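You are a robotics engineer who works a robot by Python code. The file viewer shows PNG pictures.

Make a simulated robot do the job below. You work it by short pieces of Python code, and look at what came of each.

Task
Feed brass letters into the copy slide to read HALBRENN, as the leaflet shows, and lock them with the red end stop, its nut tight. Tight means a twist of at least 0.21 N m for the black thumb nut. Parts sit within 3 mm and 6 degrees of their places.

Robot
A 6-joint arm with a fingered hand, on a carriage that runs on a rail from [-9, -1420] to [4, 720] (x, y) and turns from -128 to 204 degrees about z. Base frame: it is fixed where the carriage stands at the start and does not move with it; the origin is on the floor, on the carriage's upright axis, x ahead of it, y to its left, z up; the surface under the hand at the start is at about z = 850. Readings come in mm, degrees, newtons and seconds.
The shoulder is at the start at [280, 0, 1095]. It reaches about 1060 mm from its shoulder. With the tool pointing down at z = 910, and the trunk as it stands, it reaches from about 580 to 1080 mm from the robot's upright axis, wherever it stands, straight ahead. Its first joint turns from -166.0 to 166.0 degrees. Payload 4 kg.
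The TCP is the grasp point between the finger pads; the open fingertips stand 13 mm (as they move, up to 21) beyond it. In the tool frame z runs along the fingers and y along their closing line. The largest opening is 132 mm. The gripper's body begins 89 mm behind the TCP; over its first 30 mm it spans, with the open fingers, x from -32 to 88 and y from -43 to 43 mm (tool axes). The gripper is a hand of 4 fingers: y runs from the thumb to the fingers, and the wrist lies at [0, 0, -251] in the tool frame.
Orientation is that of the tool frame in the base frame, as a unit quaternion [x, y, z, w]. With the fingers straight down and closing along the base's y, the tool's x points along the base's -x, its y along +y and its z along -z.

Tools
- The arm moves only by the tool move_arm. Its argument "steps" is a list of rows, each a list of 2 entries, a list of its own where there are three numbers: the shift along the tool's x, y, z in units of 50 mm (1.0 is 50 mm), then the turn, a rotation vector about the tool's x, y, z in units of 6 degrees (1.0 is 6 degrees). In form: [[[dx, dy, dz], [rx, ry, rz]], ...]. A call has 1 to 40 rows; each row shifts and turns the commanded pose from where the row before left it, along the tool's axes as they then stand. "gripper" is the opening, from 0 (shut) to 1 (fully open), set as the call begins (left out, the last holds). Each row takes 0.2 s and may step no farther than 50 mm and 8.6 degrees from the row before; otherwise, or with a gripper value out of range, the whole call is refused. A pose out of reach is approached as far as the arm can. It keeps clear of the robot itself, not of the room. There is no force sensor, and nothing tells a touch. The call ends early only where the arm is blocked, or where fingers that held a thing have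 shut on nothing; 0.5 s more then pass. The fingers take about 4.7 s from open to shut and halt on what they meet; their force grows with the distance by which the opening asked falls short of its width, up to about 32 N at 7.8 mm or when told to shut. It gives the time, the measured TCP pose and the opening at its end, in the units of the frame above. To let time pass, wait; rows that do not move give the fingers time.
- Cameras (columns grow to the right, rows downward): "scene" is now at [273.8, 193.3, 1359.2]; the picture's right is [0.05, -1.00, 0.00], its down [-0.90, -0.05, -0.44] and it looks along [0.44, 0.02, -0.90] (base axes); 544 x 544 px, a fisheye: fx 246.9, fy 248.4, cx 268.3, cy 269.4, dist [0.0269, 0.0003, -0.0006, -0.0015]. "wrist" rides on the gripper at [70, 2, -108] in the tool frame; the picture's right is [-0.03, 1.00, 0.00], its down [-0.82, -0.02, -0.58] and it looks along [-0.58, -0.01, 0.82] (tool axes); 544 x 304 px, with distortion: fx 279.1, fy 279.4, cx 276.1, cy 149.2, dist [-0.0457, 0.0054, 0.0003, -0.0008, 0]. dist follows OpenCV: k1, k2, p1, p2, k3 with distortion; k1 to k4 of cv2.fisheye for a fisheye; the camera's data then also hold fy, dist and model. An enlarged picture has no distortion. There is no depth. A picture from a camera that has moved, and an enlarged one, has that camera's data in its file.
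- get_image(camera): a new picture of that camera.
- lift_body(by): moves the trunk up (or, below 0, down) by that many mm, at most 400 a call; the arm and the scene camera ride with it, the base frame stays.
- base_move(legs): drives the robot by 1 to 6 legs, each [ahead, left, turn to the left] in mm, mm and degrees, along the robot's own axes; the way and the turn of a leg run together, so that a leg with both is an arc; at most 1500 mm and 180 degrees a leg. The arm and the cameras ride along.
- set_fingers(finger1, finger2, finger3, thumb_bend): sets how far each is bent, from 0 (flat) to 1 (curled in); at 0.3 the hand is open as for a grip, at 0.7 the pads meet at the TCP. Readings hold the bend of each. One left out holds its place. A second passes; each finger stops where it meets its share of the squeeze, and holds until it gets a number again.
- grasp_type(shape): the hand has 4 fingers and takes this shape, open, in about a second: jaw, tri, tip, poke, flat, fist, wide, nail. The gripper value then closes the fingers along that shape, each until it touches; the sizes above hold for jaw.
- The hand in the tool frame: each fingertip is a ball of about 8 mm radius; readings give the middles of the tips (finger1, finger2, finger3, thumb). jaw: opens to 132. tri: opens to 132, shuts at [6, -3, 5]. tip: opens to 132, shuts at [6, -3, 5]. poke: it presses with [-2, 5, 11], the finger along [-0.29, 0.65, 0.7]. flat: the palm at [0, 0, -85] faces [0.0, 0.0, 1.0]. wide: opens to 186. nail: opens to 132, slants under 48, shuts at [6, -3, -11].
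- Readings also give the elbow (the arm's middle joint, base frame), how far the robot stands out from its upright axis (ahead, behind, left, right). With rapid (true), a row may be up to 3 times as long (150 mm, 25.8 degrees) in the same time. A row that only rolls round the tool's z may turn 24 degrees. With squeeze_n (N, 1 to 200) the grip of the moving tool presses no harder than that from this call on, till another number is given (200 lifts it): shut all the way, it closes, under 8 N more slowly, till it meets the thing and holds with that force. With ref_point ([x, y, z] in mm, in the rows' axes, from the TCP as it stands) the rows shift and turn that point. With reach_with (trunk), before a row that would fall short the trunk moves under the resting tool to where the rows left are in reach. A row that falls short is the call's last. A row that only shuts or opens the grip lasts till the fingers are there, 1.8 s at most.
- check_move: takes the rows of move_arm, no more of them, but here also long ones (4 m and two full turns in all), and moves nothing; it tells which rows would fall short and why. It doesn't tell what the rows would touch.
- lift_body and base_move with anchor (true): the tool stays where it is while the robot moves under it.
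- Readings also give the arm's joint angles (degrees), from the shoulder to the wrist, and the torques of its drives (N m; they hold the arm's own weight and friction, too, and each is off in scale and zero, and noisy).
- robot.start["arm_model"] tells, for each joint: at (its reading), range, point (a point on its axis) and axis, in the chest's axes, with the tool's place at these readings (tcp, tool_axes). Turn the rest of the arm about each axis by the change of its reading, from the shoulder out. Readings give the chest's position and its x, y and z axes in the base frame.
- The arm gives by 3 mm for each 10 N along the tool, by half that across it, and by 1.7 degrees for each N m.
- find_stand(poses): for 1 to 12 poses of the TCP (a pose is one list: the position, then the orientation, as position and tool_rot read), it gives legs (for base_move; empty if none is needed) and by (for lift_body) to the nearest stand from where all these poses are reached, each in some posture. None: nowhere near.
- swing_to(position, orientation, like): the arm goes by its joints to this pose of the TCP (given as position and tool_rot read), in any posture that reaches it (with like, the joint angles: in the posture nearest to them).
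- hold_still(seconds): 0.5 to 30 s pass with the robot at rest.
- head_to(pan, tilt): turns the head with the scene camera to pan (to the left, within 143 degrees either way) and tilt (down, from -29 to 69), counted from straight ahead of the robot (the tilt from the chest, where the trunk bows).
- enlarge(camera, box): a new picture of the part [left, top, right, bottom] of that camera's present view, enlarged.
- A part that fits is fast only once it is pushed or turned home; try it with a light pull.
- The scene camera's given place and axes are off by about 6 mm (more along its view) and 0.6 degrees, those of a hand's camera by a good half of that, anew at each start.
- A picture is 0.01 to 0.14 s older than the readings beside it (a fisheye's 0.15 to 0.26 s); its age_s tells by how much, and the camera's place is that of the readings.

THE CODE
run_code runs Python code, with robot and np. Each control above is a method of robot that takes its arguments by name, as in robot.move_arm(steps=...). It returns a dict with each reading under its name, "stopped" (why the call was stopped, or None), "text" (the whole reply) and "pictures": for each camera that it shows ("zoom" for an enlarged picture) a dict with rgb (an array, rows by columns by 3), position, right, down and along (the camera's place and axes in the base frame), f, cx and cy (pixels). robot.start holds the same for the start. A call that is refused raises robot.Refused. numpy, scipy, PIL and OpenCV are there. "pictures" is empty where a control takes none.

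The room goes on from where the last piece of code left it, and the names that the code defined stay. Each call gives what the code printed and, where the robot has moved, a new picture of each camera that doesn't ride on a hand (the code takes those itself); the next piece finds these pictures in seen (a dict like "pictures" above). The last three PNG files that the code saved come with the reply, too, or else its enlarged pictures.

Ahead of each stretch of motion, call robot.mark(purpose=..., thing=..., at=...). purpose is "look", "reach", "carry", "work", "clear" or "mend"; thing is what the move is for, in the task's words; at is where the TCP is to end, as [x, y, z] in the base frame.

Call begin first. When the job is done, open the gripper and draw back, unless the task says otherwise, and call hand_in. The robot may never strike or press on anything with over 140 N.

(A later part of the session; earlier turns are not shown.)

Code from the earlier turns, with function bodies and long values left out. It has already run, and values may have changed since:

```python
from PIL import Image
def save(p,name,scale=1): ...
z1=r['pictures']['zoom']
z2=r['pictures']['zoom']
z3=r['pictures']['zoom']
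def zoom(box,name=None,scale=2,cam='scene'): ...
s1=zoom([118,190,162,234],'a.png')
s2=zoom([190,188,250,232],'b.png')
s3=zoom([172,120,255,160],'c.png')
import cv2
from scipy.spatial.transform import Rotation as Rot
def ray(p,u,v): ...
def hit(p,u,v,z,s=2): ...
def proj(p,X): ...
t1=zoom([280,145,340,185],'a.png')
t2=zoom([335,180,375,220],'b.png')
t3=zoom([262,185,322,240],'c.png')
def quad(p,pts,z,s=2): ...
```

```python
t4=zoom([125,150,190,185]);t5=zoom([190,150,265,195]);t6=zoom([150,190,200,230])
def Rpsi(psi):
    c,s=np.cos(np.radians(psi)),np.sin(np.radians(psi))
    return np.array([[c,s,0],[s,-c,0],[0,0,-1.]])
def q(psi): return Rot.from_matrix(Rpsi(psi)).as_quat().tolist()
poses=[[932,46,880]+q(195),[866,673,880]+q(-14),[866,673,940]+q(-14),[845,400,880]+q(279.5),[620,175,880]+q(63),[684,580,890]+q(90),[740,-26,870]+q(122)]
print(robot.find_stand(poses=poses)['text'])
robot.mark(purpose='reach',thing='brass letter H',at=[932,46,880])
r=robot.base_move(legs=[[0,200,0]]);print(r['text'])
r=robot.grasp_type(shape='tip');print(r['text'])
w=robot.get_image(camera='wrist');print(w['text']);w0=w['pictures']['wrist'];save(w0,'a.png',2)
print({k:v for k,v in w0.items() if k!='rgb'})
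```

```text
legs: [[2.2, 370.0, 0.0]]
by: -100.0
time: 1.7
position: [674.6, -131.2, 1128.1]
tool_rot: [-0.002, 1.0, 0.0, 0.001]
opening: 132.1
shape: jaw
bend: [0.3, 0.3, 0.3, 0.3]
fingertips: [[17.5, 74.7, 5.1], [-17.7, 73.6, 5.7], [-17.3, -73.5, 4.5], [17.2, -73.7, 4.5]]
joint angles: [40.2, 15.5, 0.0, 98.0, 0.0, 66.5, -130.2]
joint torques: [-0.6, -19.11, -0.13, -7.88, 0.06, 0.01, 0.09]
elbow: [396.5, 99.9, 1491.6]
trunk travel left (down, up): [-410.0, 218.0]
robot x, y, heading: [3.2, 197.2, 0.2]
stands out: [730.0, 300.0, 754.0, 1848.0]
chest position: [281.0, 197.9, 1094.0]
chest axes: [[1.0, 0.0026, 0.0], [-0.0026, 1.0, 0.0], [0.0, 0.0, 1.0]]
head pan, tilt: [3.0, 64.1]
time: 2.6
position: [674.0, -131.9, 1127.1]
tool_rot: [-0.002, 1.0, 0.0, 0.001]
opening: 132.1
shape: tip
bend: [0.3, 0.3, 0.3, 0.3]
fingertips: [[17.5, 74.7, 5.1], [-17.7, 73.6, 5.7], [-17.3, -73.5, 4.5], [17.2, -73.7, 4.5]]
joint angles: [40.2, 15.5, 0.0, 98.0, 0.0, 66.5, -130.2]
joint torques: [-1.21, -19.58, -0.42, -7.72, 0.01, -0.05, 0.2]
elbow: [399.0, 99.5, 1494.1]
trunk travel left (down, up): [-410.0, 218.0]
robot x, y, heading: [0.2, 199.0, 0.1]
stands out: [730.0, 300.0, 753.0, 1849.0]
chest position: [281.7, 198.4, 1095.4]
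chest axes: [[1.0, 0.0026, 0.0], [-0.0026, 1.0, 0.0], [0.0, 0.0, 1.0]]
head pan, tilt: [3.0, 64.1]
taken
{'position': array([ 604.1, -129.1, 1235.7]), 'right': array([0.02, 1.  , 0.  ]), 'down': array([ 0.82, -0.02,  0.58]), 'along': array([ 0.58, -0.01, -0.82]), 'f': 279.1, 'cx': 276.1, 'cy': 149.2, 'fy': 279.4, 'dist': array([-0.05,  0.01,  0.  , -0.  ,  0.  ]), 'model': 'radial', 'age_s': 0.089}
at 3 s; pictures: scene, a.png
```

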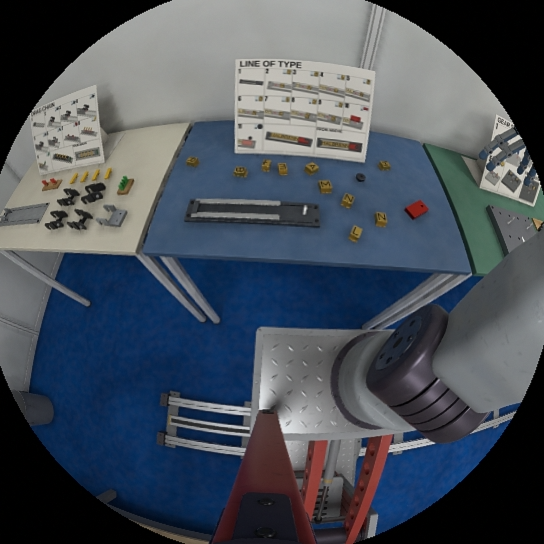

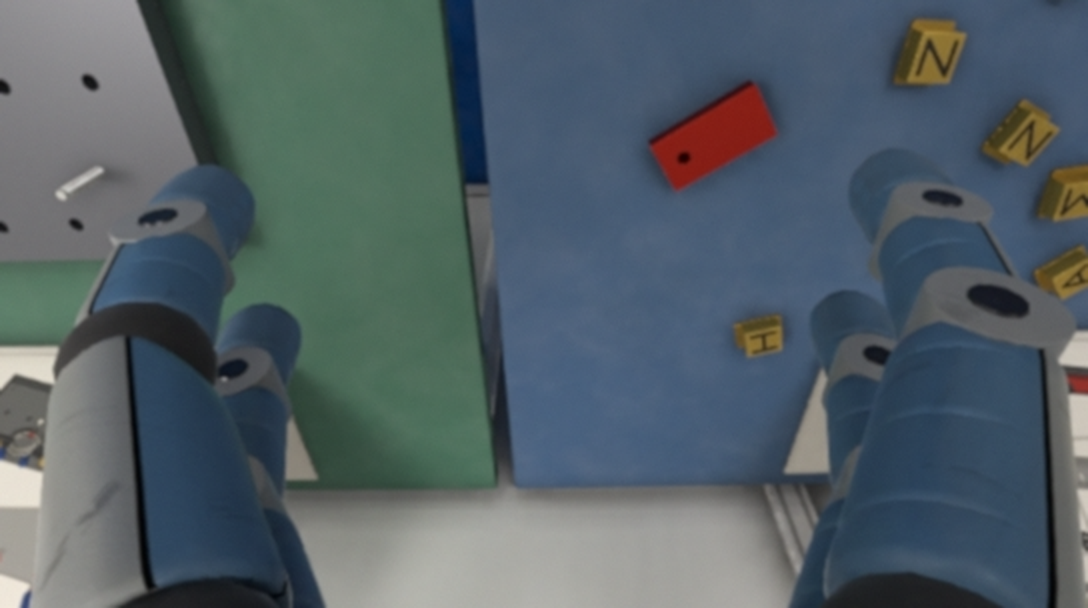

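```python
for p in poses: print(p[:3],robot.find_stand(poses=[p])['text'].replace('\n',' '))
last=r
def rows_to(p0,R0,p1,R1):
    return [[(R0.T@(np.array(p1)-p0)/50).tolist(),(np.degrees(Rot.from_matrix(R0.T@R1).as_rotvec())/6).tolist()]]
def chk(wps,p0=None,psi0=180):
    p0=np.array(last['position']) if p0 is None else p0;R0=Rpsi(psi0);rows=[]
    for w in wps:
        rows+=rows_to(p0,R0,w[:3],Rpsi(w[3]));p0=np.array(w[:3],float);R0=Rpsi(w[3])
    return robot.check_move(steps=rows)['text']
print(chk([[932,46,880,195],[684,345,930,90],[866,673,940,-14],[866,673,875,-14],[684,345,930,90],[845,400,930,185],[845,400,875,279.5]]))
print(chk([[932,46,880,195],[684,345,930,90],[620,175,930,63],[620,175,875,63]]))
u1=zoom([178,190,238,234],'a.png');u2=zoom([266,190,326,234],'b.png');u3=zoom([180,150,255,185]);u4=zoom([255,150,335,195],'c.png');u5=zoom([335,185,395,245]);u6=zoom([345,150,395,190]);u7=zoom([398,192,435,228])
```

```text
[932, 46, 880] legs: [[-0.9, -68.6, 0.0]] by: -100.0
[866, 673, 880] legs: [[1.5, 216.6, 0.0]] by: 0.0
[866, 673, 940] legs: [[1.6, 231.4, 0.0]] by: 0.0
[845, 400, 880] legs: [] by: 0.0
[620, 175, 880] legs: [] by: 0.0
[684, 580, 890] legs: [] by: 0.0
[740, -26, 870] legs: [] by: 0.0
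every row is in reach
fingertips at the last pose, as now bent (base frame): [[773.0, 370.0, 870.0], [767.0, 405.0, 870.0], [913.0, 430.0, 870.0], [919.0, 395.0, 870.0]]
every row is in reach
fingertips at the last pose, as now bent (base frame): [[693.0, 157.0, 870.0], [677.0, 125.0, 870.0], [545.0, 192.0, 870.0], [561.0, 224.0, 870.0]]
at 3 s; pictures: scene, a.png, b.png, c.png
```

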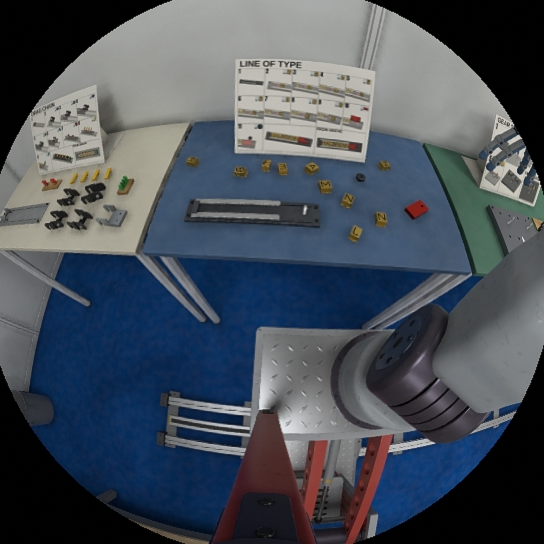

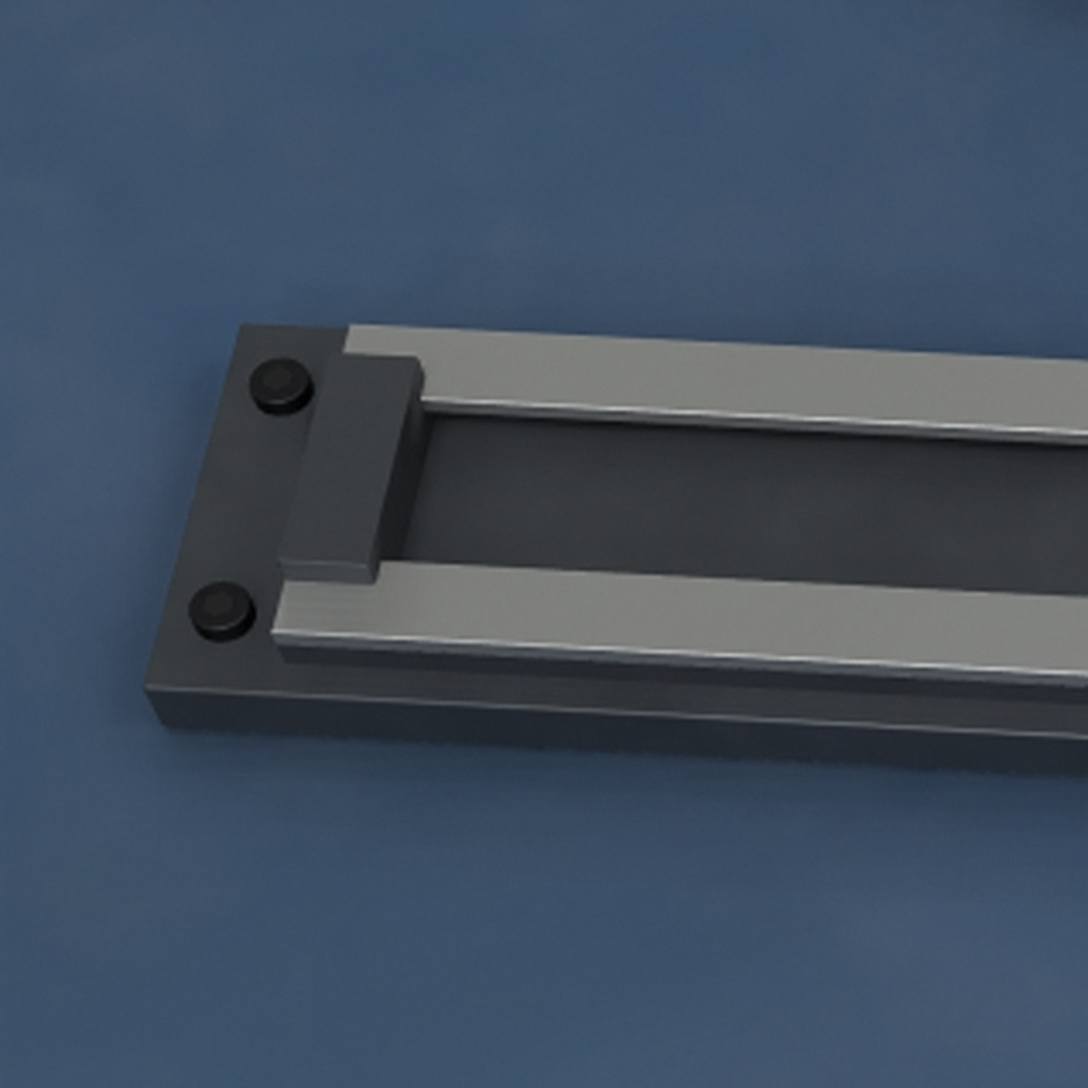

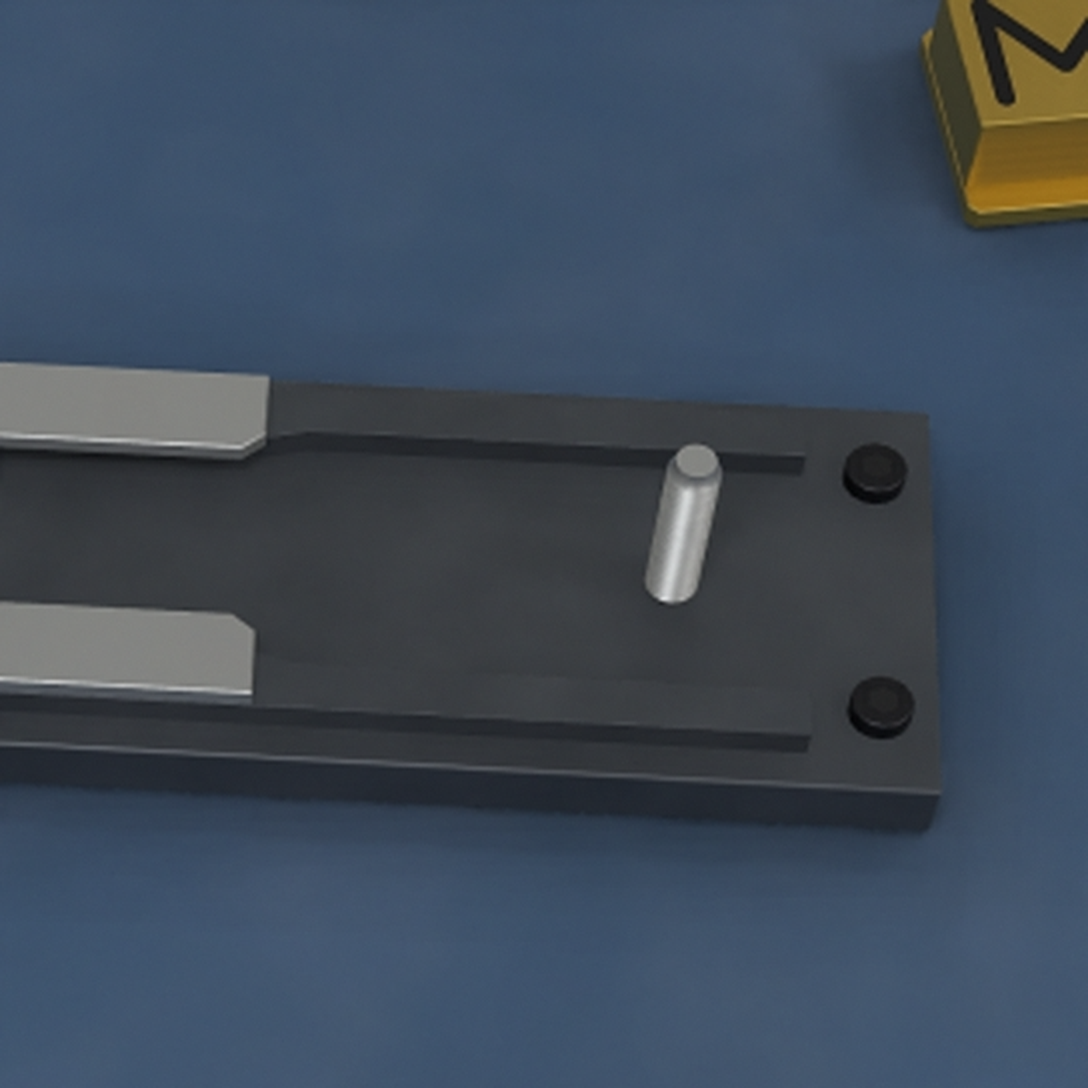

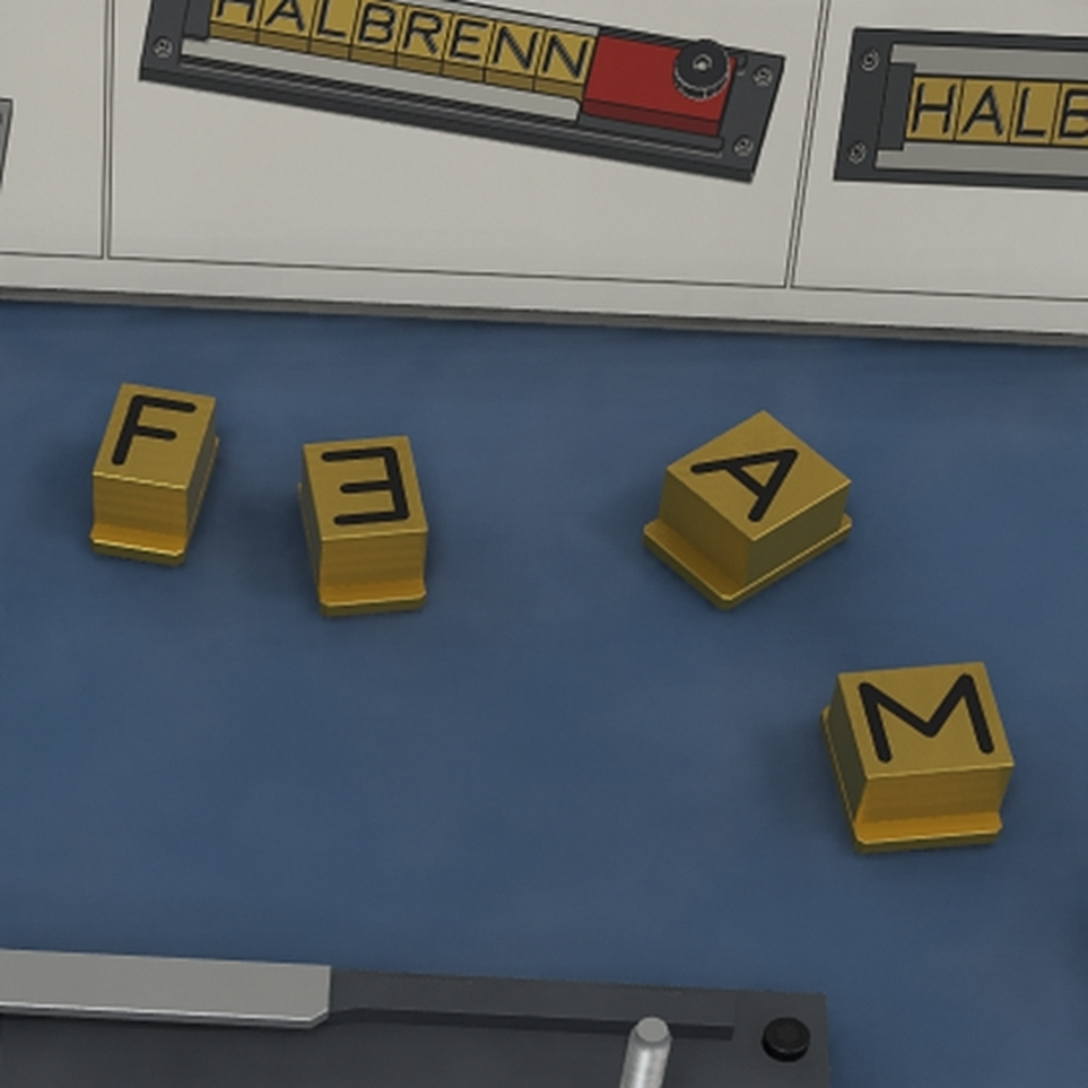

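```python
from scipy.optimize import least_squares
from scipy.ndimage import map_coordinates, gaussian_filter
from PIL import ImageDraw
def tri(obs,s=2):
    A=np.zeros((3,3));b=np.zeros(3);L=[]
    for p,u,v in obs:
        o,d=ray(p,(u+.5)/s-.5,(v+.5)/s-.5);M=np.eye(3)-np.outer(d,d);A+=M;b+=M@o;L.append((o,M))
    X=np.linalg.solve(A,b);return X,[round(float(np.linalg.norm(M@(X-o))),2) for o,M in L]
print('stud',tri([(s2,651,440),(u2,695,461)]))
print('plate',tri([(s2,912,767),(u2,938,792)]),tri([(s2,964,398),(u2,928,414)]),tri([(s1,167,708),(u1,144,687)]),tri([(s1,323,345),(u1,240,324)]))
print('lip',tri([(s2,298,360),(u2,269,376)]),tri([(s2,229,672),(u2,252,692)]),tri([(s1,412,344),(u1,349,324)]))
print('A',tri([(s3,987,858),(u4,765,410)]),tri([(s3,957,968),(u4,753,541)]))
def Rz(a):
    c,s=np.cos(np.radians(a)),np.sin(np.radians(a));return np.array([[c,-s,0],[s,c,0],[0,0,1.]])
def rect_segs(l,w,z=0):
    C=np.array([[l/2,w/2,z],[l/2,-w/2,z],[-l/2,-w/2,z],[-l/2,w/2,z]]);return np.array([[C[i],C[(i+1)%4]] for i in range(4)])
def find_edges(p,segs,k=6,n=14,m=.12,thr=3):
    if '_g' not in p: p['_g']=gaussian_filter(p['rgb'].astype(float),(0.8,0.8,0))
    G=p['_g'];out=[];ts=np.arange(-k,k+.01,.25);Hh,Ww=G.shape[:2]
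    for i,(a,b) in enumerate(segs):
        for t in np.linspace(m,1-m,n):
            X=a+(b-a)*t
            if (X-p['position'])@p['along']<20: continue
            c=proj(p,X);d=proj(p,X+(b-a)*.01)-c;d/=np.linalg.norm(d);nn=np.array([-d[1],d[0]])
            if not(k+2<c[0]<Ww-k-3 and k+2<c[1]<Hh-k-3): continue
            pr=0
            for o in(-1.5,0,1.5):
                P=c+o*d+ts[:,None]*nn
                pr=pr+np.stack([map_coordinates(G[...,ch],[P[:,1],P[:,0]],order=1) for ch in range(3)],1)/3
            g=np.linalg.norm(gaussian_filter(np.gradient(pr,.25,axis=0),(2,0),mode='nearest'),axis=1)
            j=int(np.argmax(g))
            if 0<j<len(ts)-1 and g[j]>thr: out.append((i,*(c+ts[j]*nn)))
    return np.array(out).reshape(-1,3)
def edge_res(p,segs,ob):
    i=ob[:,0].astype(int);Rc=np.array([p['right'],p['down'],p['along']])
    a=(segs[i,0]-p['position'])@Rc.T;b=(segs[i,1]-p['position'])@Rc.T
    l=np.cross(a,b);l/=np.linalg.norm(l[:,:2],axis=1)[:,None]
    return l[:,0]*(ob[:,1]-p['cx'])+l[:,1]*(ob[:,2]-p['cy'])+l[:,2]*p['f']
def fit(pics,model,x0,ks=(10,5,3),n=14):
    x=np.array(x0,float)
    for k in ks:
        obs=[find_edges(p,model(x),k,n) for p in pics]
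        s=least_squares(lambda y:np.concatenate([edge_res(p,model(y),o) for p,o in zip(pics,obs)]+[(y-x0)*.02]),x,loss='cauchy',f_scale=max(.5,k/5));x=s.x
    return x,obs,float(np.median(np.abs(s.fun)))
def overlay(p,segsl,name,s=2,pts=()):
    im=Image.fromarray(p['rgb']);im=im.resize((im.width*s,im.height*s),Image.LANCZOS);d=ImageDraw.Draw(im)
    for segs in segsl:
        for a,b in segs:
            P=a+np.linspace(0,1,30)[:,None]*(b-a);P=P[(P-p['position'])@p['along']>20]
            if len(P)>1:
                A=(proj(p,P[[0,-1]])+.5)*s-.5;d.line([tuple(A[0]),tuple(A[1])],fill=(0,255,0))
    for X in pts:
        u,v=(proj(p,X)+.5)*s-.5;d.line([(u-6,v),(u+6,v)],fill=(255,0,255));d.line([(u,v-6),(u,v+6)],fill=(255,0,255))
    if name: im.save(name)
    return im
def place(segs,c,a): return segs@Rz(a).T+np.array(c)
init=dict(H=(918,41.6,-75,30,27.3,t1,u6),A=(859,293.8,-49,30,29,t5,u4),L=(629.3,191.5,-26.6,30,22.7,t3,u5),B=(830.7,507,-97,30,25.3,t4,u3),R=(884,671,-104.5,30,26,t4,u3),E=(850.4,383,189.5,30,24.6,t5,u4),N1=(739.5,198,-25,30,27.7,t3,u5),N2=(684.3,110.7,-2,30,27.8,t3,u5))
SC={}
for n,(x,y,a,l,w_,pa,pb) in init.items():
    mod=lambda v:place(rect_segs(v[3],v[4]),[v[0],v[1],870],v[2])
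    xa,_,ea=fit([pa],mod,[x,y,a,l,w_],ks=(5,3,2));xb,_,eb=fit([pb],mod,xa,ks=(7,5,3,2));SC[n]=(xa+xb)/2
    print(n,xa,round(ea,2),xb,round(eb,2))
print(u1['position'],u1['right'],u1['along'])
```

```text
stud (array([675.76, 321.78, 894.65]), [0.31, 0.31])
plate (array([639.65, 282.54, 866.69]), [0.44, 0.44]) (array([710.2 , 281.51, 867.61]), [0.22, 0.22]) (array([643.43, 631.17, 865.73]), [0.09, 0.09]) (array([714.63, 630.61, 866.54]), [0.24, 0.24])
lip (array([705.94, 383.91, 874.81]), [0.3, 0.3]) (array([646.65, 384.46, 873.81]), [0.23, 0.23]) (array([708.38, 609.66, 874.57]), [0.22, 0.22])
A (array([873.03, 290.75, 875.42]), [0.07, 0.07]) (array([831.71, 294.57, 875.43]), [0.4, 0.4])
H [917.92  41.69 -74.69  30.3   27.85] 0.03 [917.45  39.1  -74.79  30.38  27.7 ] 0.02
A [859.14 294.31 -48.77  30.37  29.75] 0.0 [858.5  291.69 -48.79  30.39  29.58] 0.02
L [629.18 191.68 -26.73  30.29  23.1 ] 0.0 [629.91 192.69 -26.99  30.41  22.71] 0.02
B [830.   507.17 -99.76  30.41  25.6 ] 0.0 [828.15 506.86 -99.88  26.58  22.66] 0.01
R [ 882.65  670.49 -107.73   30.83   26.54] 0.01 [ 881.12  670.29 -107.92   26.52   23.44] 0.02
E [848.75 383.03 190.06  27.88  24.17] 0.07 [849.88 382.45 189.78  23.6   20.71] 0.01
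N1 [739.28 198.07 -24.99  30.49  28.27] 0.01 [739.89 198.62 -25.16  30.65  27.89] 0.01
N2 [684.25 110.75  -1.78  30.48  28.07] 0.02 [683.52 111.38  -1.77  30.44  27.92] 0.03
[ 274.9  391.8 1359.2] [ 0.05 -1.    0.  ] [ 0.44  0.02 -0.9 ]
at 3 s; pictures: none, as the robot has not moved
```

```python
from scipy.ndimage import binary_fill_holes, binary_dilation, binary_closing
def deglyph(p):
    rgb=p['rgb'];f=gaussian_filter(rgb.astype(float),(.7,.7,0))
    brass=(f[...,0]-f[...,2]>30)&(f[...,1]-f[...,2]>22)
    holes=binary_fill_holes(brass)&~brass
    m=binary_dilation(holes,iterations=3)
    p['_g']=gaussian_filter(cv2.inpaint(rgb,m.astype(np.uint8),2,cv2.INPAINT_TELEA).astype(float),(.8,.8,0))
for p in (t1,t3,t4,t5,u3,u4,u5,u6): deglyph(p)
init['B']=(830,507,-99.8,30,25.5,t4,u3);init['R']=(882.6,670.5,-107.7,30,26.3,t4,u3)
for n,(x,y,a,l,w_,pa,pb) in init.items():
    mod=lambda v:place(rect_segs(v[3],v[4]),[v[0],v[1],870],v[2])
    xa,_,ea=fit([pa],mod,[x,y,a,l,w_],ks=(4,3,2));xb,_,eb=fit([pb],mod,xa,ks=(7,5,3,2));SC[n]=xa
    print(n,xa,xb)
LOG=[];W=[]
cmd=dict(p=np.array([674.,-131.7,1127.9]),psi=180.1)
def meas(r):
    R=Rot.from_quat(r['tool_rot']).as_matrix();return np.array(r['position']),R
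def show(r):
    p,R=meas(r);e=np.degrees(Rot.from_matrix(R@Rpsi(cmd['psi']).T).as_rotvec())
    print('t',r['time'],'stop',r['stopped'],'cmd',cmd['p'],round(cmd['psi'],1),'err',p-cmd['p'],e,'open',r['opening']);print('  tips',r['fingertips'],'j7',r['joint angles'][6],'tq',r['joint torques'])
def run(poses,**kw):
    global last
    rows=[];p0=cmd['p'].copy();a0=cmd['psi']
    for P in poses:
        rows+=rows_to(p0,Rpsi(a0),P[:3],Rpsi(P[3]));p0=np.array(P[:3],float);a0=float(P[3])
    r=robot.move_arm(steps=rows,**kw);cmd['p']=p0;cmd['psi']=a0;last=r
    LOG.append((p0.copy(),a0,{k:v for k,v in r.items() if k!='pictures'}));show(r)
    if r['stopped']: raise RuntimeError(r['text'])
    return r
def path(wps,step=42,turn=8.3,nmin=2,blend=25):
    P=[np.r_[cmd['p'],cmd['psi']]]+[np.array(w,float) for w in wps];D=[P[0]]
    for i in range(1,len(P)-1):
        la=np.linalg.norm((P[i]-P[i-1])[:3]);lb=np.linalg.norm((P[i+1]-P[i])[:3])
        a=P[i]+(P[i-1]-P[i])*min(.5,blend/max(la,1e-6));b=P[i]+(P[i+1]-P[i])*min(.5,blend/max(lb,1e-6))
        D+=[(1-t)**2*a+2*t*(1-t)*P[i]+t*t*b for t in np.linspace(0,1,9)]
    D=np.array(D+[P[-1]]);d=np.diff(D,axis=0)
    s=np.r_[0,np.cumsum(np.maximum(np.linalg.norm(d[:,:3],axis=1)/step,np.abs(d[:,3])/turn)+1e-9)]
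    n=nmin
    while True:
        v=np.array([min(1,(i+1)*.33,(n-i)*.25) for i in range(n)])
        if v.sum()>=s[-1]: break
        n+=1
    u=np.cumsum(v)/v.sum()*s[-1]
    return np.stack([np.interp(u,s,D[:,k]) for k in range(4)],1)
def go(wps,step=42,turn=8.3,nmin=2,blend=25,**kw): return run(path(wps,step,turn,nmin,blend),**kw)
def wfull():
    return robot.get_image(camera='wrist')['pictures']['wrist']
def wpix(w,X):
    X=np.asarray(X,float)-w['position'];x=X@w['right']/(X@w['along']);y=X@w['down']/(X@w['along']);r2=x*x+y*y;k=1-.0457*r2+.0054*r2*r2
    return w['cx']+w['f']*x*k,w['cy']+w['fy']*y*k
def wz(X,half,tag,name=None,w=None):
    w=w or wfull();u,v=wpix(w,X);hv=max(26,half*w['f']/((np.array(X)-w['position'])@w['along']));hv=min(hv,150);hu=hv*544/304
    u=np.clip(u,hu,544-hu);v=np.clip(v,hv,304-hv)
    z=zoom([u-hu,v-hv,u+hu,v+hv],name,2,'wrist');z.update(tag=tag,cp=cmd['p'].copy(),cpsi=cmd['psi'],k=len(LOG),mp=meas(last),tips=np.array(last['fingertips']));deglyph(z);W.append(z);return z
wz([918,41,870],40,'H');wz([684,111,870],40,'N2');wz([739,198,870],40,'N1');wz([740,-26,864],55,'stop')
def tcp(c,psi,z,off=18): return [c[0]-off*np.cos(np.radians(psi)),c[1]-off*np.sin(np.radians(psi)),z,psi]
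print('H by wrist',hit(w0,765,338,872))
robot.mark(purpose='reach',thing='brass letter H',at=tcp((915,41),195.3,878)[:3])
go([tcp((915,41),195.3,985),tcp((915,41),195.3,925)],nmin=14,gripper=0.42)
w=wfull();save(w,'a.png',2);z=wz([915,41,872],35,'H','b.png',w);print(z['rgb'].shape,z['f'])
```

```text
H [917.92  41.69 -74.68  30.31  27.87] [917.45  39.08 -74.75  30.39  27.71]
A [859.14 294.31 -48.76  30.37  29.75] [858.5  291.69 -48.82  30.43  29.6 ]
L [629.18 191.68 -26.73  30.29  23.1 ] [629.12 191.14 -26.95  30.43  22.85]
B [829.99 507.18 -99.78  30.43  25.64] [829.35 504.76 -99.78  30.3   25.75]
R [ 882.65  670.49 -107.76   30.82   26.53] [ 881.97  667.92 -107.77   30.53   26.56]
E [850.26 383.29 190.    30.97  24.19] [849.61 380.68 189.88  30.88  24.11]
N1 [739.28 198.07 -24.99  30.49  28.27] [739.57 197.94 -25.13  30.65  28.27]
N2 [684.25 110.75  -1.78  30.48  28.07] [683.5  110.43  -1.86  30.43  27.9 ]
H by wrist [905.42  42.38 872.  ]
t 6.4 stop None cmd [932.36  45.75 925.  ] 195.3 err [-1.66 -0.15  0.4 ] [0.  0.  0.1] open 55.3
  tips [[18.2, 35.9, 5.2], [-17.4, 36.1, 5.0], [-17.8, -35.8, 5.8], [17.9, -35.8, 4.4]] j7 -118.5 tq [-0.8, -30.61, -0.7, -7.54, 0.11, 0.0, 0.07]
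(307, 544, 3) 686.2
at 6 s; pictures: scene, a.png, b.png
```

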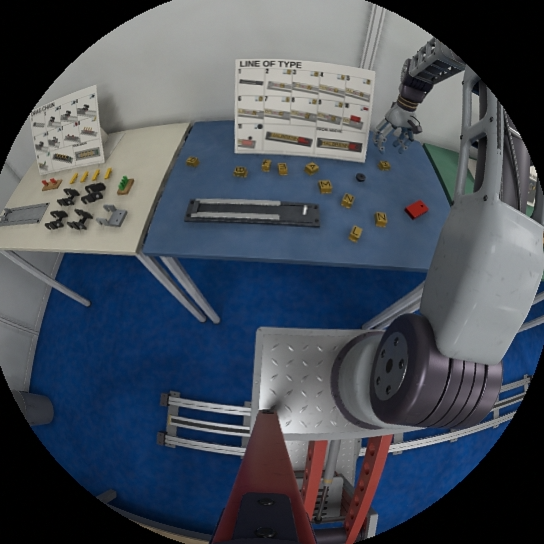

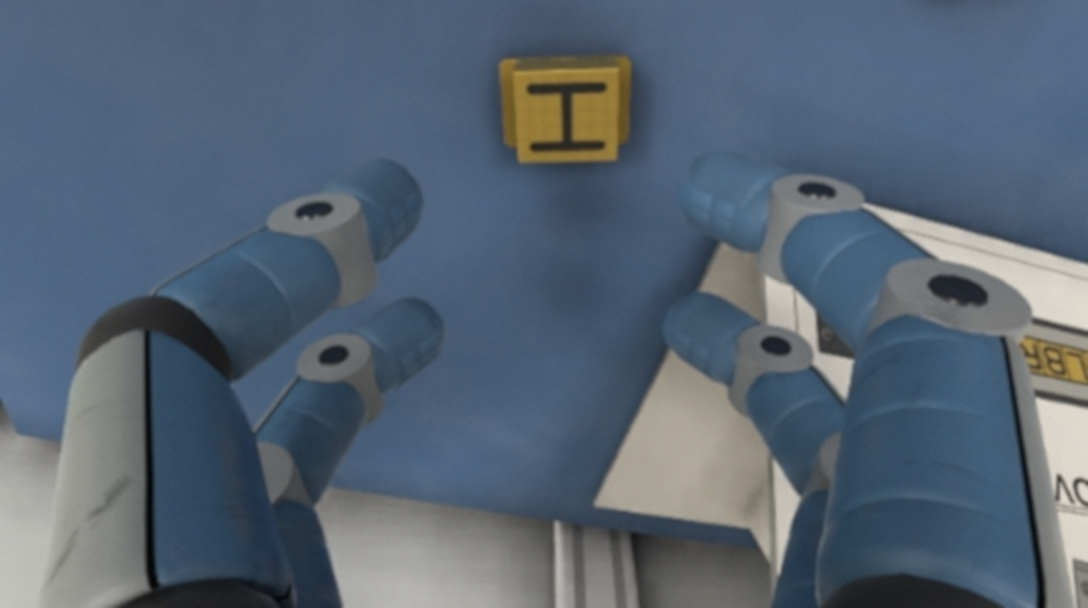

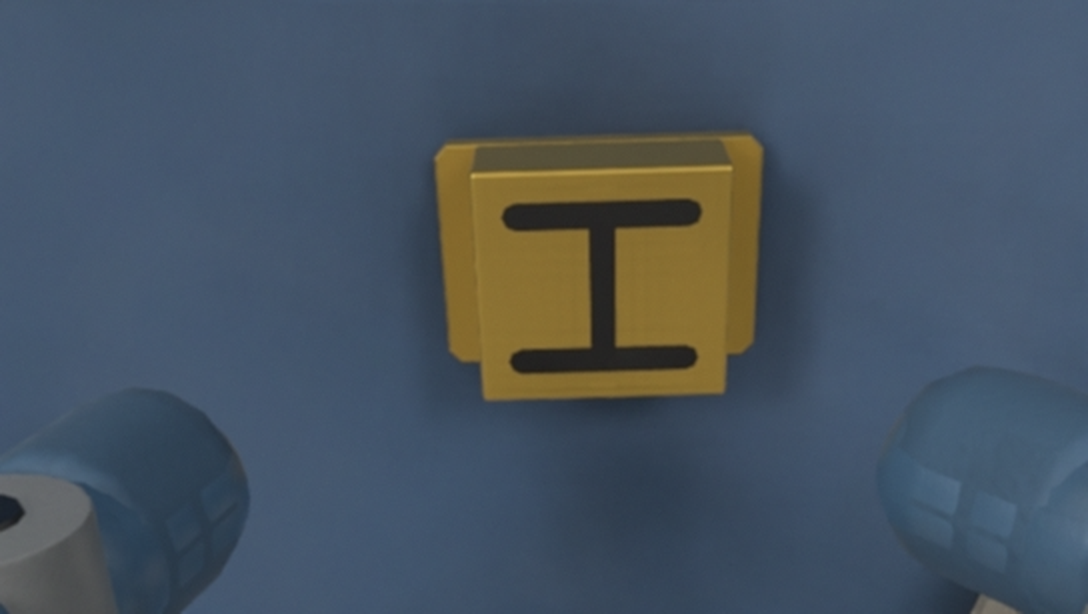

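```python
def toolview(z):
    p,R=z['mp'];t=dict(z);t['position']=CAM0[0].copy()
    for i,k in enumerate(('right','down','along')): t[k]=CAM0[1][:,i]
    return t
cs=[(z['mp'][1].T@(z['position']-z['mp'][0]),z['mp'][1].T@np.array([z['right'],z['down'],z['along']]).T) for z in (W[0],W[-1])]
print([c[0] for c in cs],[np.degrees(Rot.from_matrix(c[1]).as_rotvec()) for c in cs])
CAM0=(np.mean([c[0] for c in cs],0),Rot.from_matrix([c[1] for c in cs]).mean().as_matrix())
zH=W[-1]
for zt in (866,870,874,878):
    mod=lambda v:place(rect_segs(v[3],v[4]),[v[0],v[1],zt],v[2])
    c=hit(zH,602,287,zt);xa,_,_=fit([zH],mod,[c[0],c[1],-74.7,30,27.5])
    c=hit(w0,765,338,zt);xb,_,_=fit([W[0]],mod,[c[0],c[1],-74.7,30,27.5]);print(zt,xa,xb)
p,R=meas(last);TZ=[wz(p+R@np.array(t),13,'tip%d'%i,None,w) for i,t in enumerate(last['fingertips'])]
def ballsegs(pic,c,r=8,n=24):
    d=c-pic['position'];D=np.linalg.norm(d);d/=D;a=np.cross(pic['down'],d);a/=np.linalg.norm(a);b=np.cross(d,a)
    cc=c-d*r*r/D;rr=r*np.sqrt(1-r*r/D/D);P=np.array([cc+rr*(np.cos(t)*a+np.sin(t)*b) for t in np.linspace(0,2*np.pi,n+1)])
    return np.stack([P[:-1],P[1:]],1)
def grid(ims,name,cols=2):
    w_,h_=ims[0].size;G=Image.new('RGB',(w_*cols,h_*((len(ims)+cols-1)//cols)))
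    for i,im in enumerate(ims): G.paste(im,((i%cols)*w_,(i//cols)*h_))
    G.save(name)
nomt=lambda o:np.array([[17.7,o/2+8,5],[-17.7,o/2+8,5],[-17.7,-o/2-8,5],[17.7,-o/2-8,5]])
grid([overlay(toolview(z),[ballsegs(toolview(z),t)],None,1) for z,t in zip(TZ,nomt(55.5))],'a.png')
```

```text
[array([  69.67,    3.08, -108.74]), array([  68.66,    3.77, -106.8 ])] [array([-27.26, -27.99,  88.38]), array([-27.24, -28.04,  88.26])]
866 [912.52  47.33 -74.39  30.06  26.65] [910.18  45.98 -74.69  31.27  27.5 ]
870 [911.34  46.93 -74.32  29.34  26.02] [906.86  44.1  -74.71  30.94  27.5 ]
874 [910.17  46.54 -74.39  28.62  25.36] [903.55  42.19 -74.72  30.59  27.5 ]
878 [908.31  47.64 -74.41  31.12  25.2 ] [899.32  40.05 -74.65  30.27  28.2 ]
at 6 s; pictures: a.png
```

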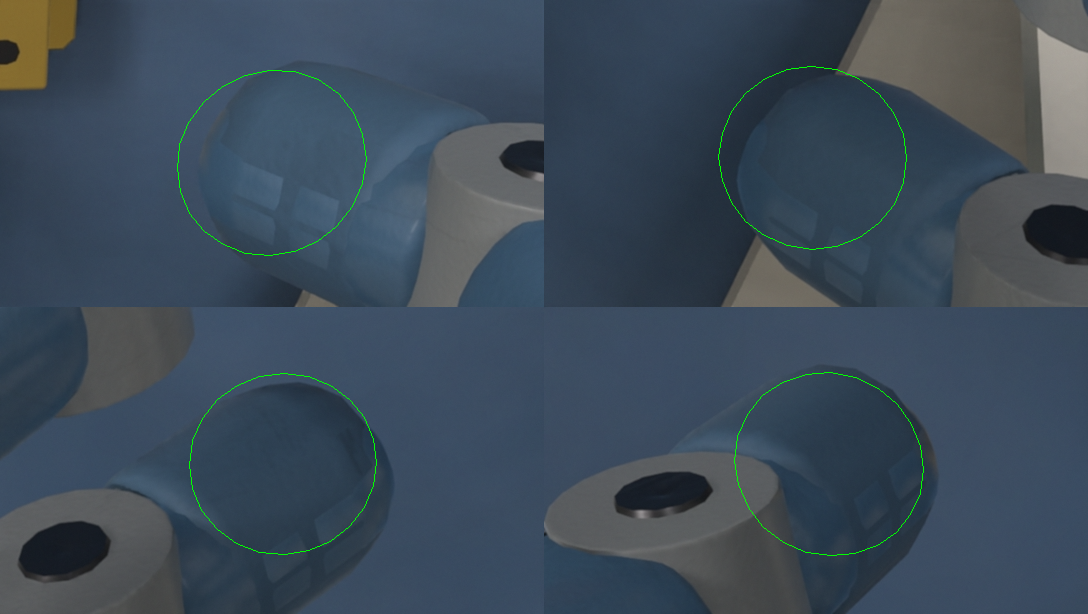

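```python
SCN=robot.get_image(camera='scene')['pictures']['scene']
def spix(X):
    p=SCN;X=np.asarray(X,float)-p['position'];x,y,z=X@p['right'],X@p['down'],X@p['along'];r_=np.hypot(x,y);th=np.arctan2(r_,z);td=th*(1+.0269*th**2+.0003*th**4-.0006*th**6-.0015*th**8)
    return p['cx']+p['f']*td*x/r_,p['cy']+p['fy']*td*y/r_
def sz(X,h=20,name=None):
    u,v=spix(X);return zoom([u-h,v-h,u+h,v+h],name)
sa=sz([925,45,900],20);print(sa['position'],SCN['position'],sa['f'])
nomt=lambda o:np.array([[17.7,o/2+8,5],[-17.7,o/2+8,5],[-17.7,-o/2-8,5],[17.7,-o/2-8,5]])
R=Rpsi(cmd['psi']);tipsw=[cmd['p']+R@t for t in nomt(55.5)]
overlay(sa,[ballsegs(sa,t) for t in tipsw]+[place(rect_segs(30,26.6),[912.5,47.3,866],-74.4),place(rect_segs(29.3,26),[911.3,46.9,870],-74.4)],'a.png')
for z in (w0,W[0],W[3],w,W[4],W[5]): print(z['position'])
print(W[0]['position']-Rpsi(180.1)@[70,2,-108],W[4]['position']-R@[70,2,-108])
```

```text
[ 274.9  391.8 1359.2] [ 274.9  391.8 1359.2] 2029.4
[ 604.1 -129.1 1235.7]
[ 604.1 -129.1 1235.7]
[ 604.1 -129.1 1235.7]
[ 863.5   31.  1032.2]
[ 863.5   31.  1032.2]
[ 863.5   31.  1032.2]
[ 674.1  -130.98 1127.7 ] [931.55  47.54 924.2 ]
at 6 s; pictures: a.png
```

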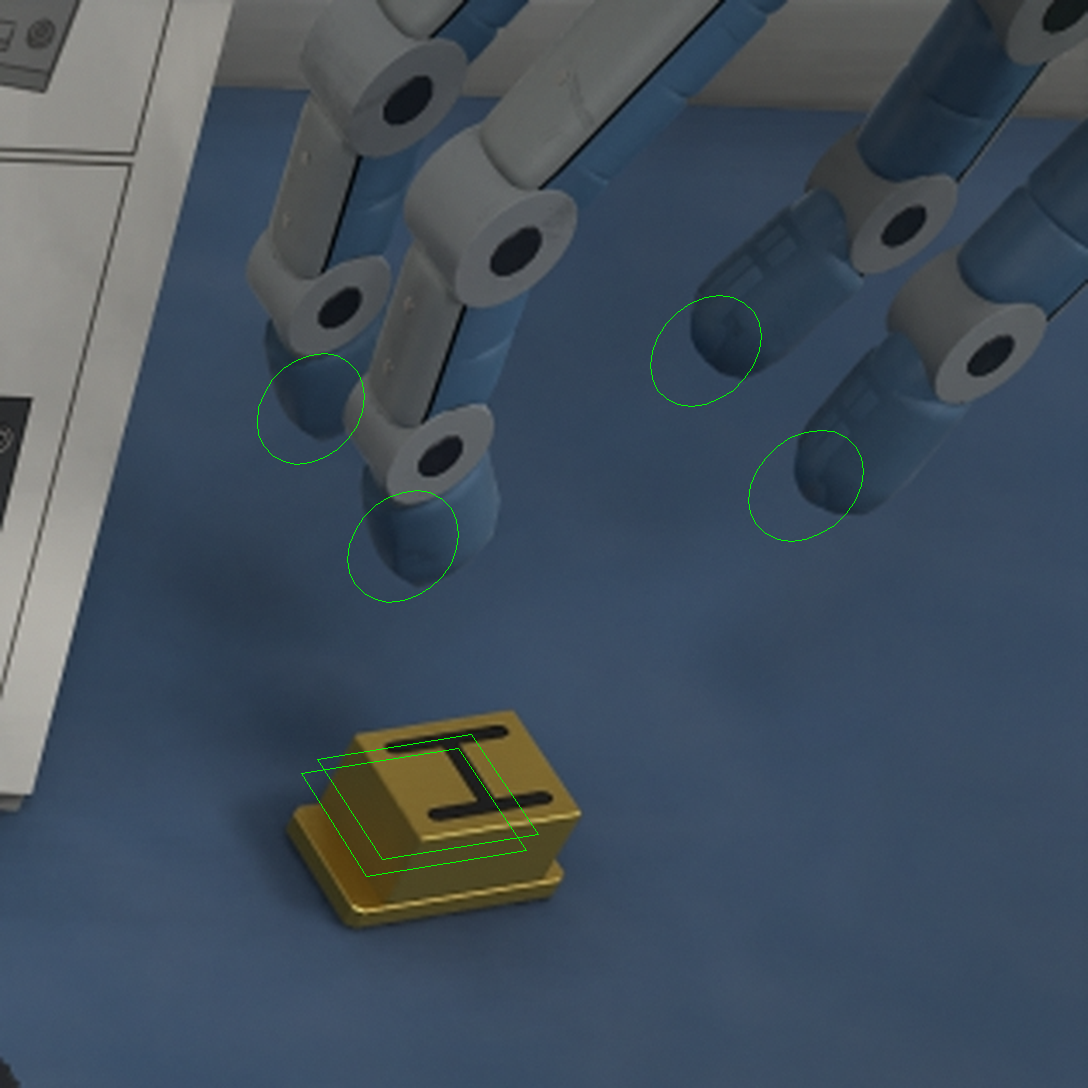

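```python
def vdrop(p,top,bot,zt,s=2):
    X=hit(p,*top,zt,s);zs=np.linspace(-40,0,401);P=(proj(p,X+zs[:,None]*[0,0,1])+.5)*s-.5;e=np.linalg.norm(P-bot,axis=1);return round(-zs[e.argmin()],2),round(e.min(),1)
print('H',vdrop(t1,(769,433),(753,498),873),'N1',vdrop(t3,(135,248),(134,316),873),'A',vdrop(u4,(753,541),(748,589),873),vdrop(u4,(667,467),(660,517),873))
def crop(p,c,h,name=None,k=6):
    a=p['rgb'][int(c[1]/2)-h:int(c[1]/2)+h,int(c[0]/2)-h:int(c[0]/2)+h];a=(np.clip(a/255.*1.5,0,1)**.7*255).astype(np.uint8)
    im=Image.fromarray(a).resize((2*h*k,2*h*k),Image.BICUBIC)
    if name: im.save(name)
    return im
crop(t1,(806,420),75,'a.png',7);crop(s2,(270,550),125,'b.png',4);crop(s1,(340,600),80,'c.png',6)
```

```text
H (np.float64(13.5), np.float64(0.2)) N1 (np.float64(15.2), np.float64(1.0)) A (np.float64(13.1), np.float64(5.1)) (np.float64(13.7), np.float64(1.8))
at 6 s; pictures: a.png, b.png, c.png
```

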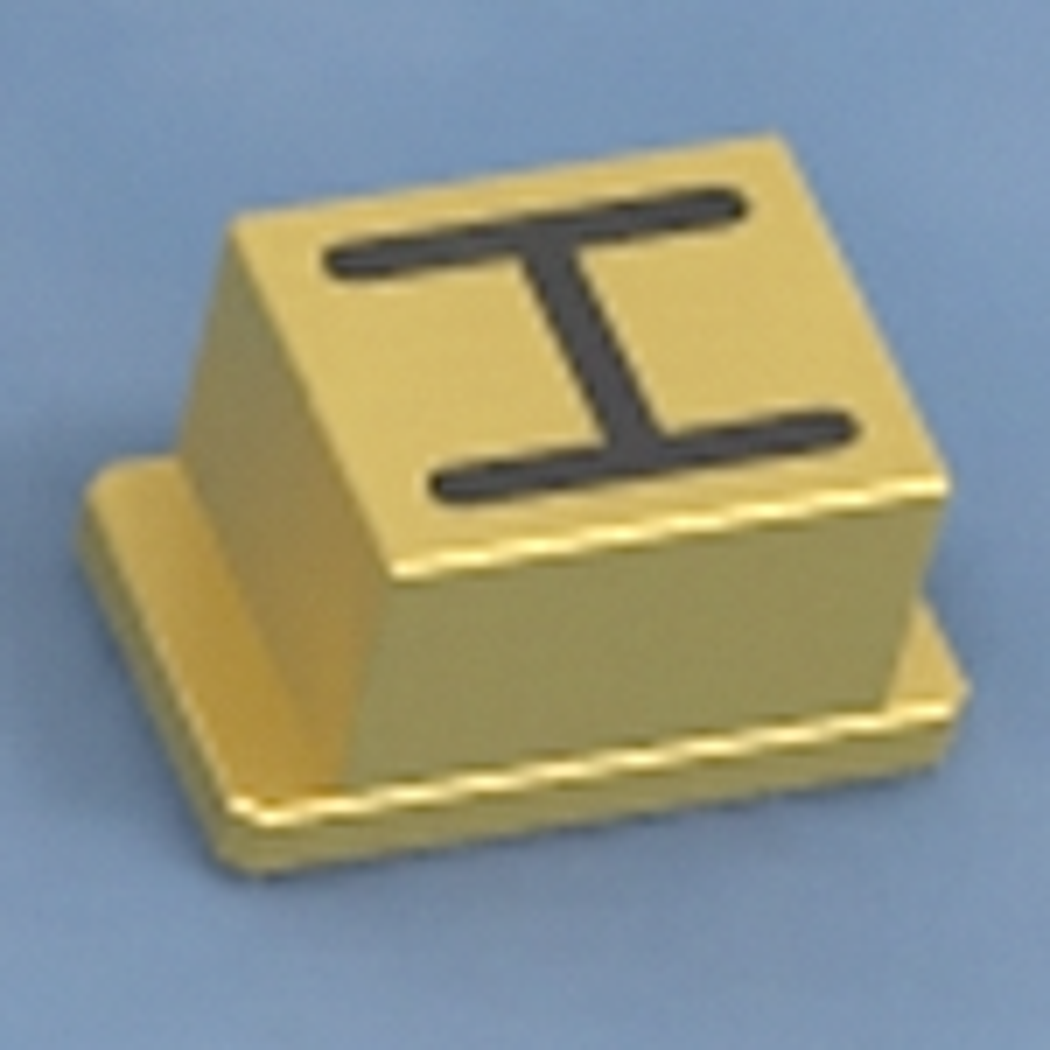

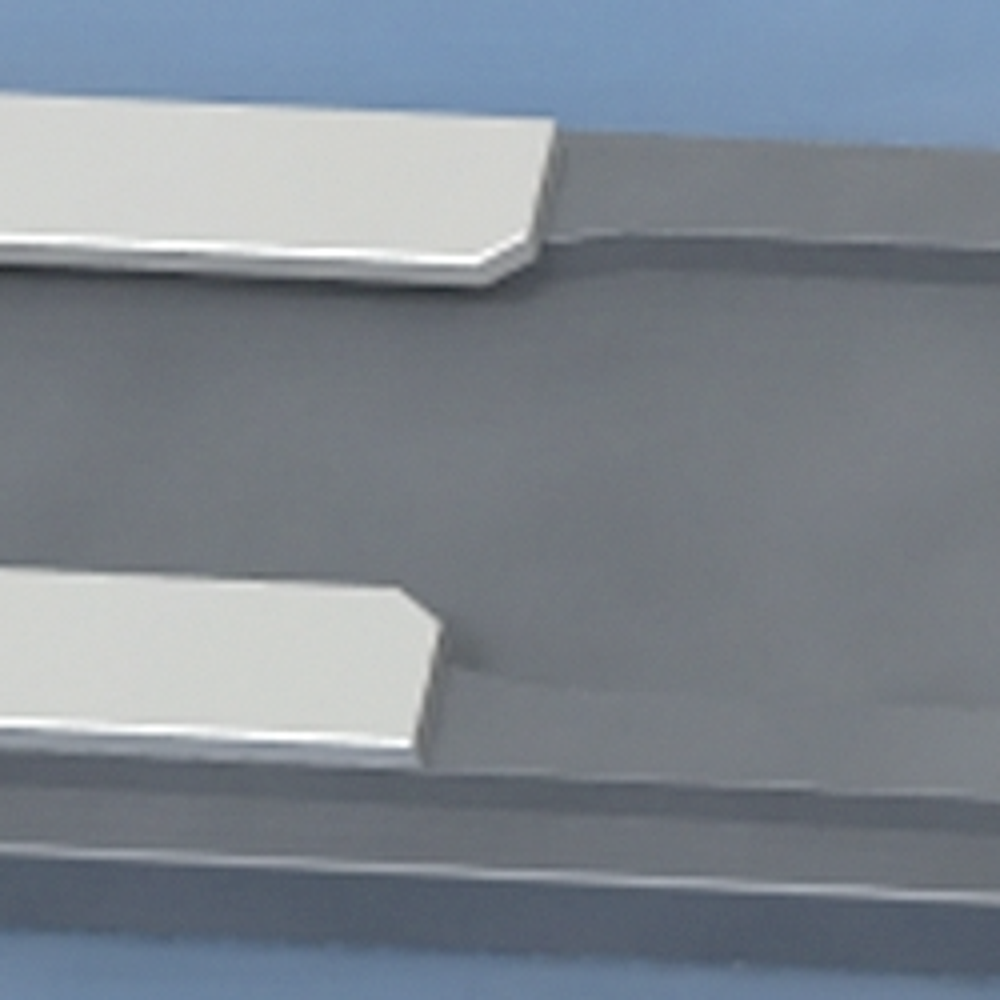

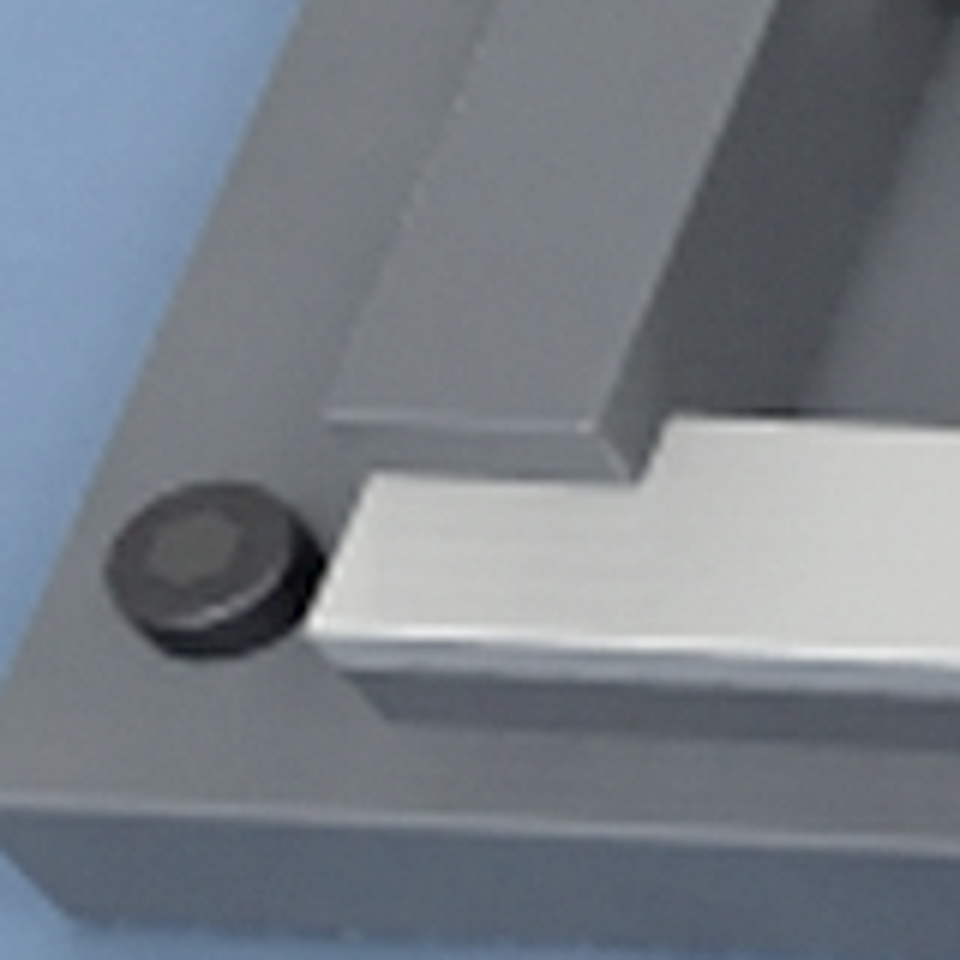

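```python
def undist(w,s=1):
    K=np.array([[w['f'],0,w['cx']],[0,w['fy'],w['cy']],[0,0,1]]);K2=K.copy();K2[1,1]=K2[0,0]
    o=dict(w);o['rgb']=cv2.undistort(w['rgb'],K,np.array(w['dist']),None,K2);o.pop('fy');return o
wu=undist(w)
def blobc(p,u,v,h,thr=None):
    g=p['rgb'].astype(float).mean(2);u,v=int(round(u)),int(round(v));y0,x0=max(v-h,0),max(u-h,0);a=gaussian_filter(g,.6)[y0:v+h+1,x0:u+h+1]
    c=a[v-y0,u-x0];thr=thr or c+18
    n,l=cv2.connectedComponents((a<thr).astype(np.uint8));m=l==l[v-y0,u-x0];ys,xs=np.nonzero(m);return xs.mean()+x0,ys.mean()+y0,m.sum()
pins={}
for n,(sp,wp) in dict(f1=((440,456),(817,190)),f2=((339,306),(775,345)),f3=((903,225),(333,354)),th=((991,355),(314,209)),f1b=((516,250),(958,288))).items():
    z=zoom([wp[0]/2-46,wp[1]/2-26,wp[0]/2+46,wp[1]/2+26],None,2,'wrist')
    K=np.array([[w['f'],0,w['cx']],[0,w['fy'],w['cy']],[0,0,1]]);xy=cv2.undistortPoints(np.array([[[wp[0]/2-.25,wp[1]/2-.25]]]),K,np.array(w['dist']))[0,0]
    a=blobc(z,z['cx']+z['f']*xy[0],z['cy']+z['f']*xy[1],110);b=blobc(sa,sp[0]/2,sp[1]/2,20)
    X,e=tri([(z,*a[:2]),(sa,*b[:2])],1);pins[n]=(z,a,b);print(n,R.T@(X-cmd['p']),e,a[2],b[2])
a=blobc(zH,301,143,80,55);b=blobc(sa,234,386,50,55);X,e=tri([(zH,*a[:2]),(sa,*b[:2])],1);print('H',R.T@(X-cmd['p']),e,a,b)
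# tips: by-eye centres
for i,(sc,wc) in enumerate([((430,528),(294,160)),((335,381),(287,160)),((745,321),(299,159)),((849,457),(299,155))]):
    X,e=tri([(TZ[i],*wc),(sa,sc[0]/2-.25,sc[1]/2-.25)],1);print(i,R.T@(X-cmd['p']),e)
crop(sa,(850,380),110,'a.png',5);crop(sa,(400,450),90,'b.png',5)
```

```text
f1 [ 30.08  48.05 -20.12] [0.5, 0.5] 3412 262
f2 [ -5.44  48.56 -20.25] [1.37, 1.37] 3834 257
f3 [  4.12 -38.18 -29.53] [0.36, 0.36] 3884 267
th [ 34.29 -35.43 -28.7 ] [1.96, 1.96] 3868 270
f1b [ 30.67  53.17 -52.61] [1.24, 1.24] 10225 368
H [24.26  6.16 46.6 ] [0.78, 0.78] (np.float64(300.875), np.float64(140.52815934065933), np.int64(2912)) (np.float64(233.95458937198066), np.float64(386.2830917874396), np.int64(1035))
0 [22.17 36.4  -1.26] [0.17, 0.17]
1 [-12.89  36.59  -1.65] [1.37, 1.37]
2 [ -6.38 -29.18  -8.26] [0.06, 0.06]
3 [ 25.68 -30.6   -6.83] [1.25, 1.25]
at 6 s; pictures: a.png, b.png
```

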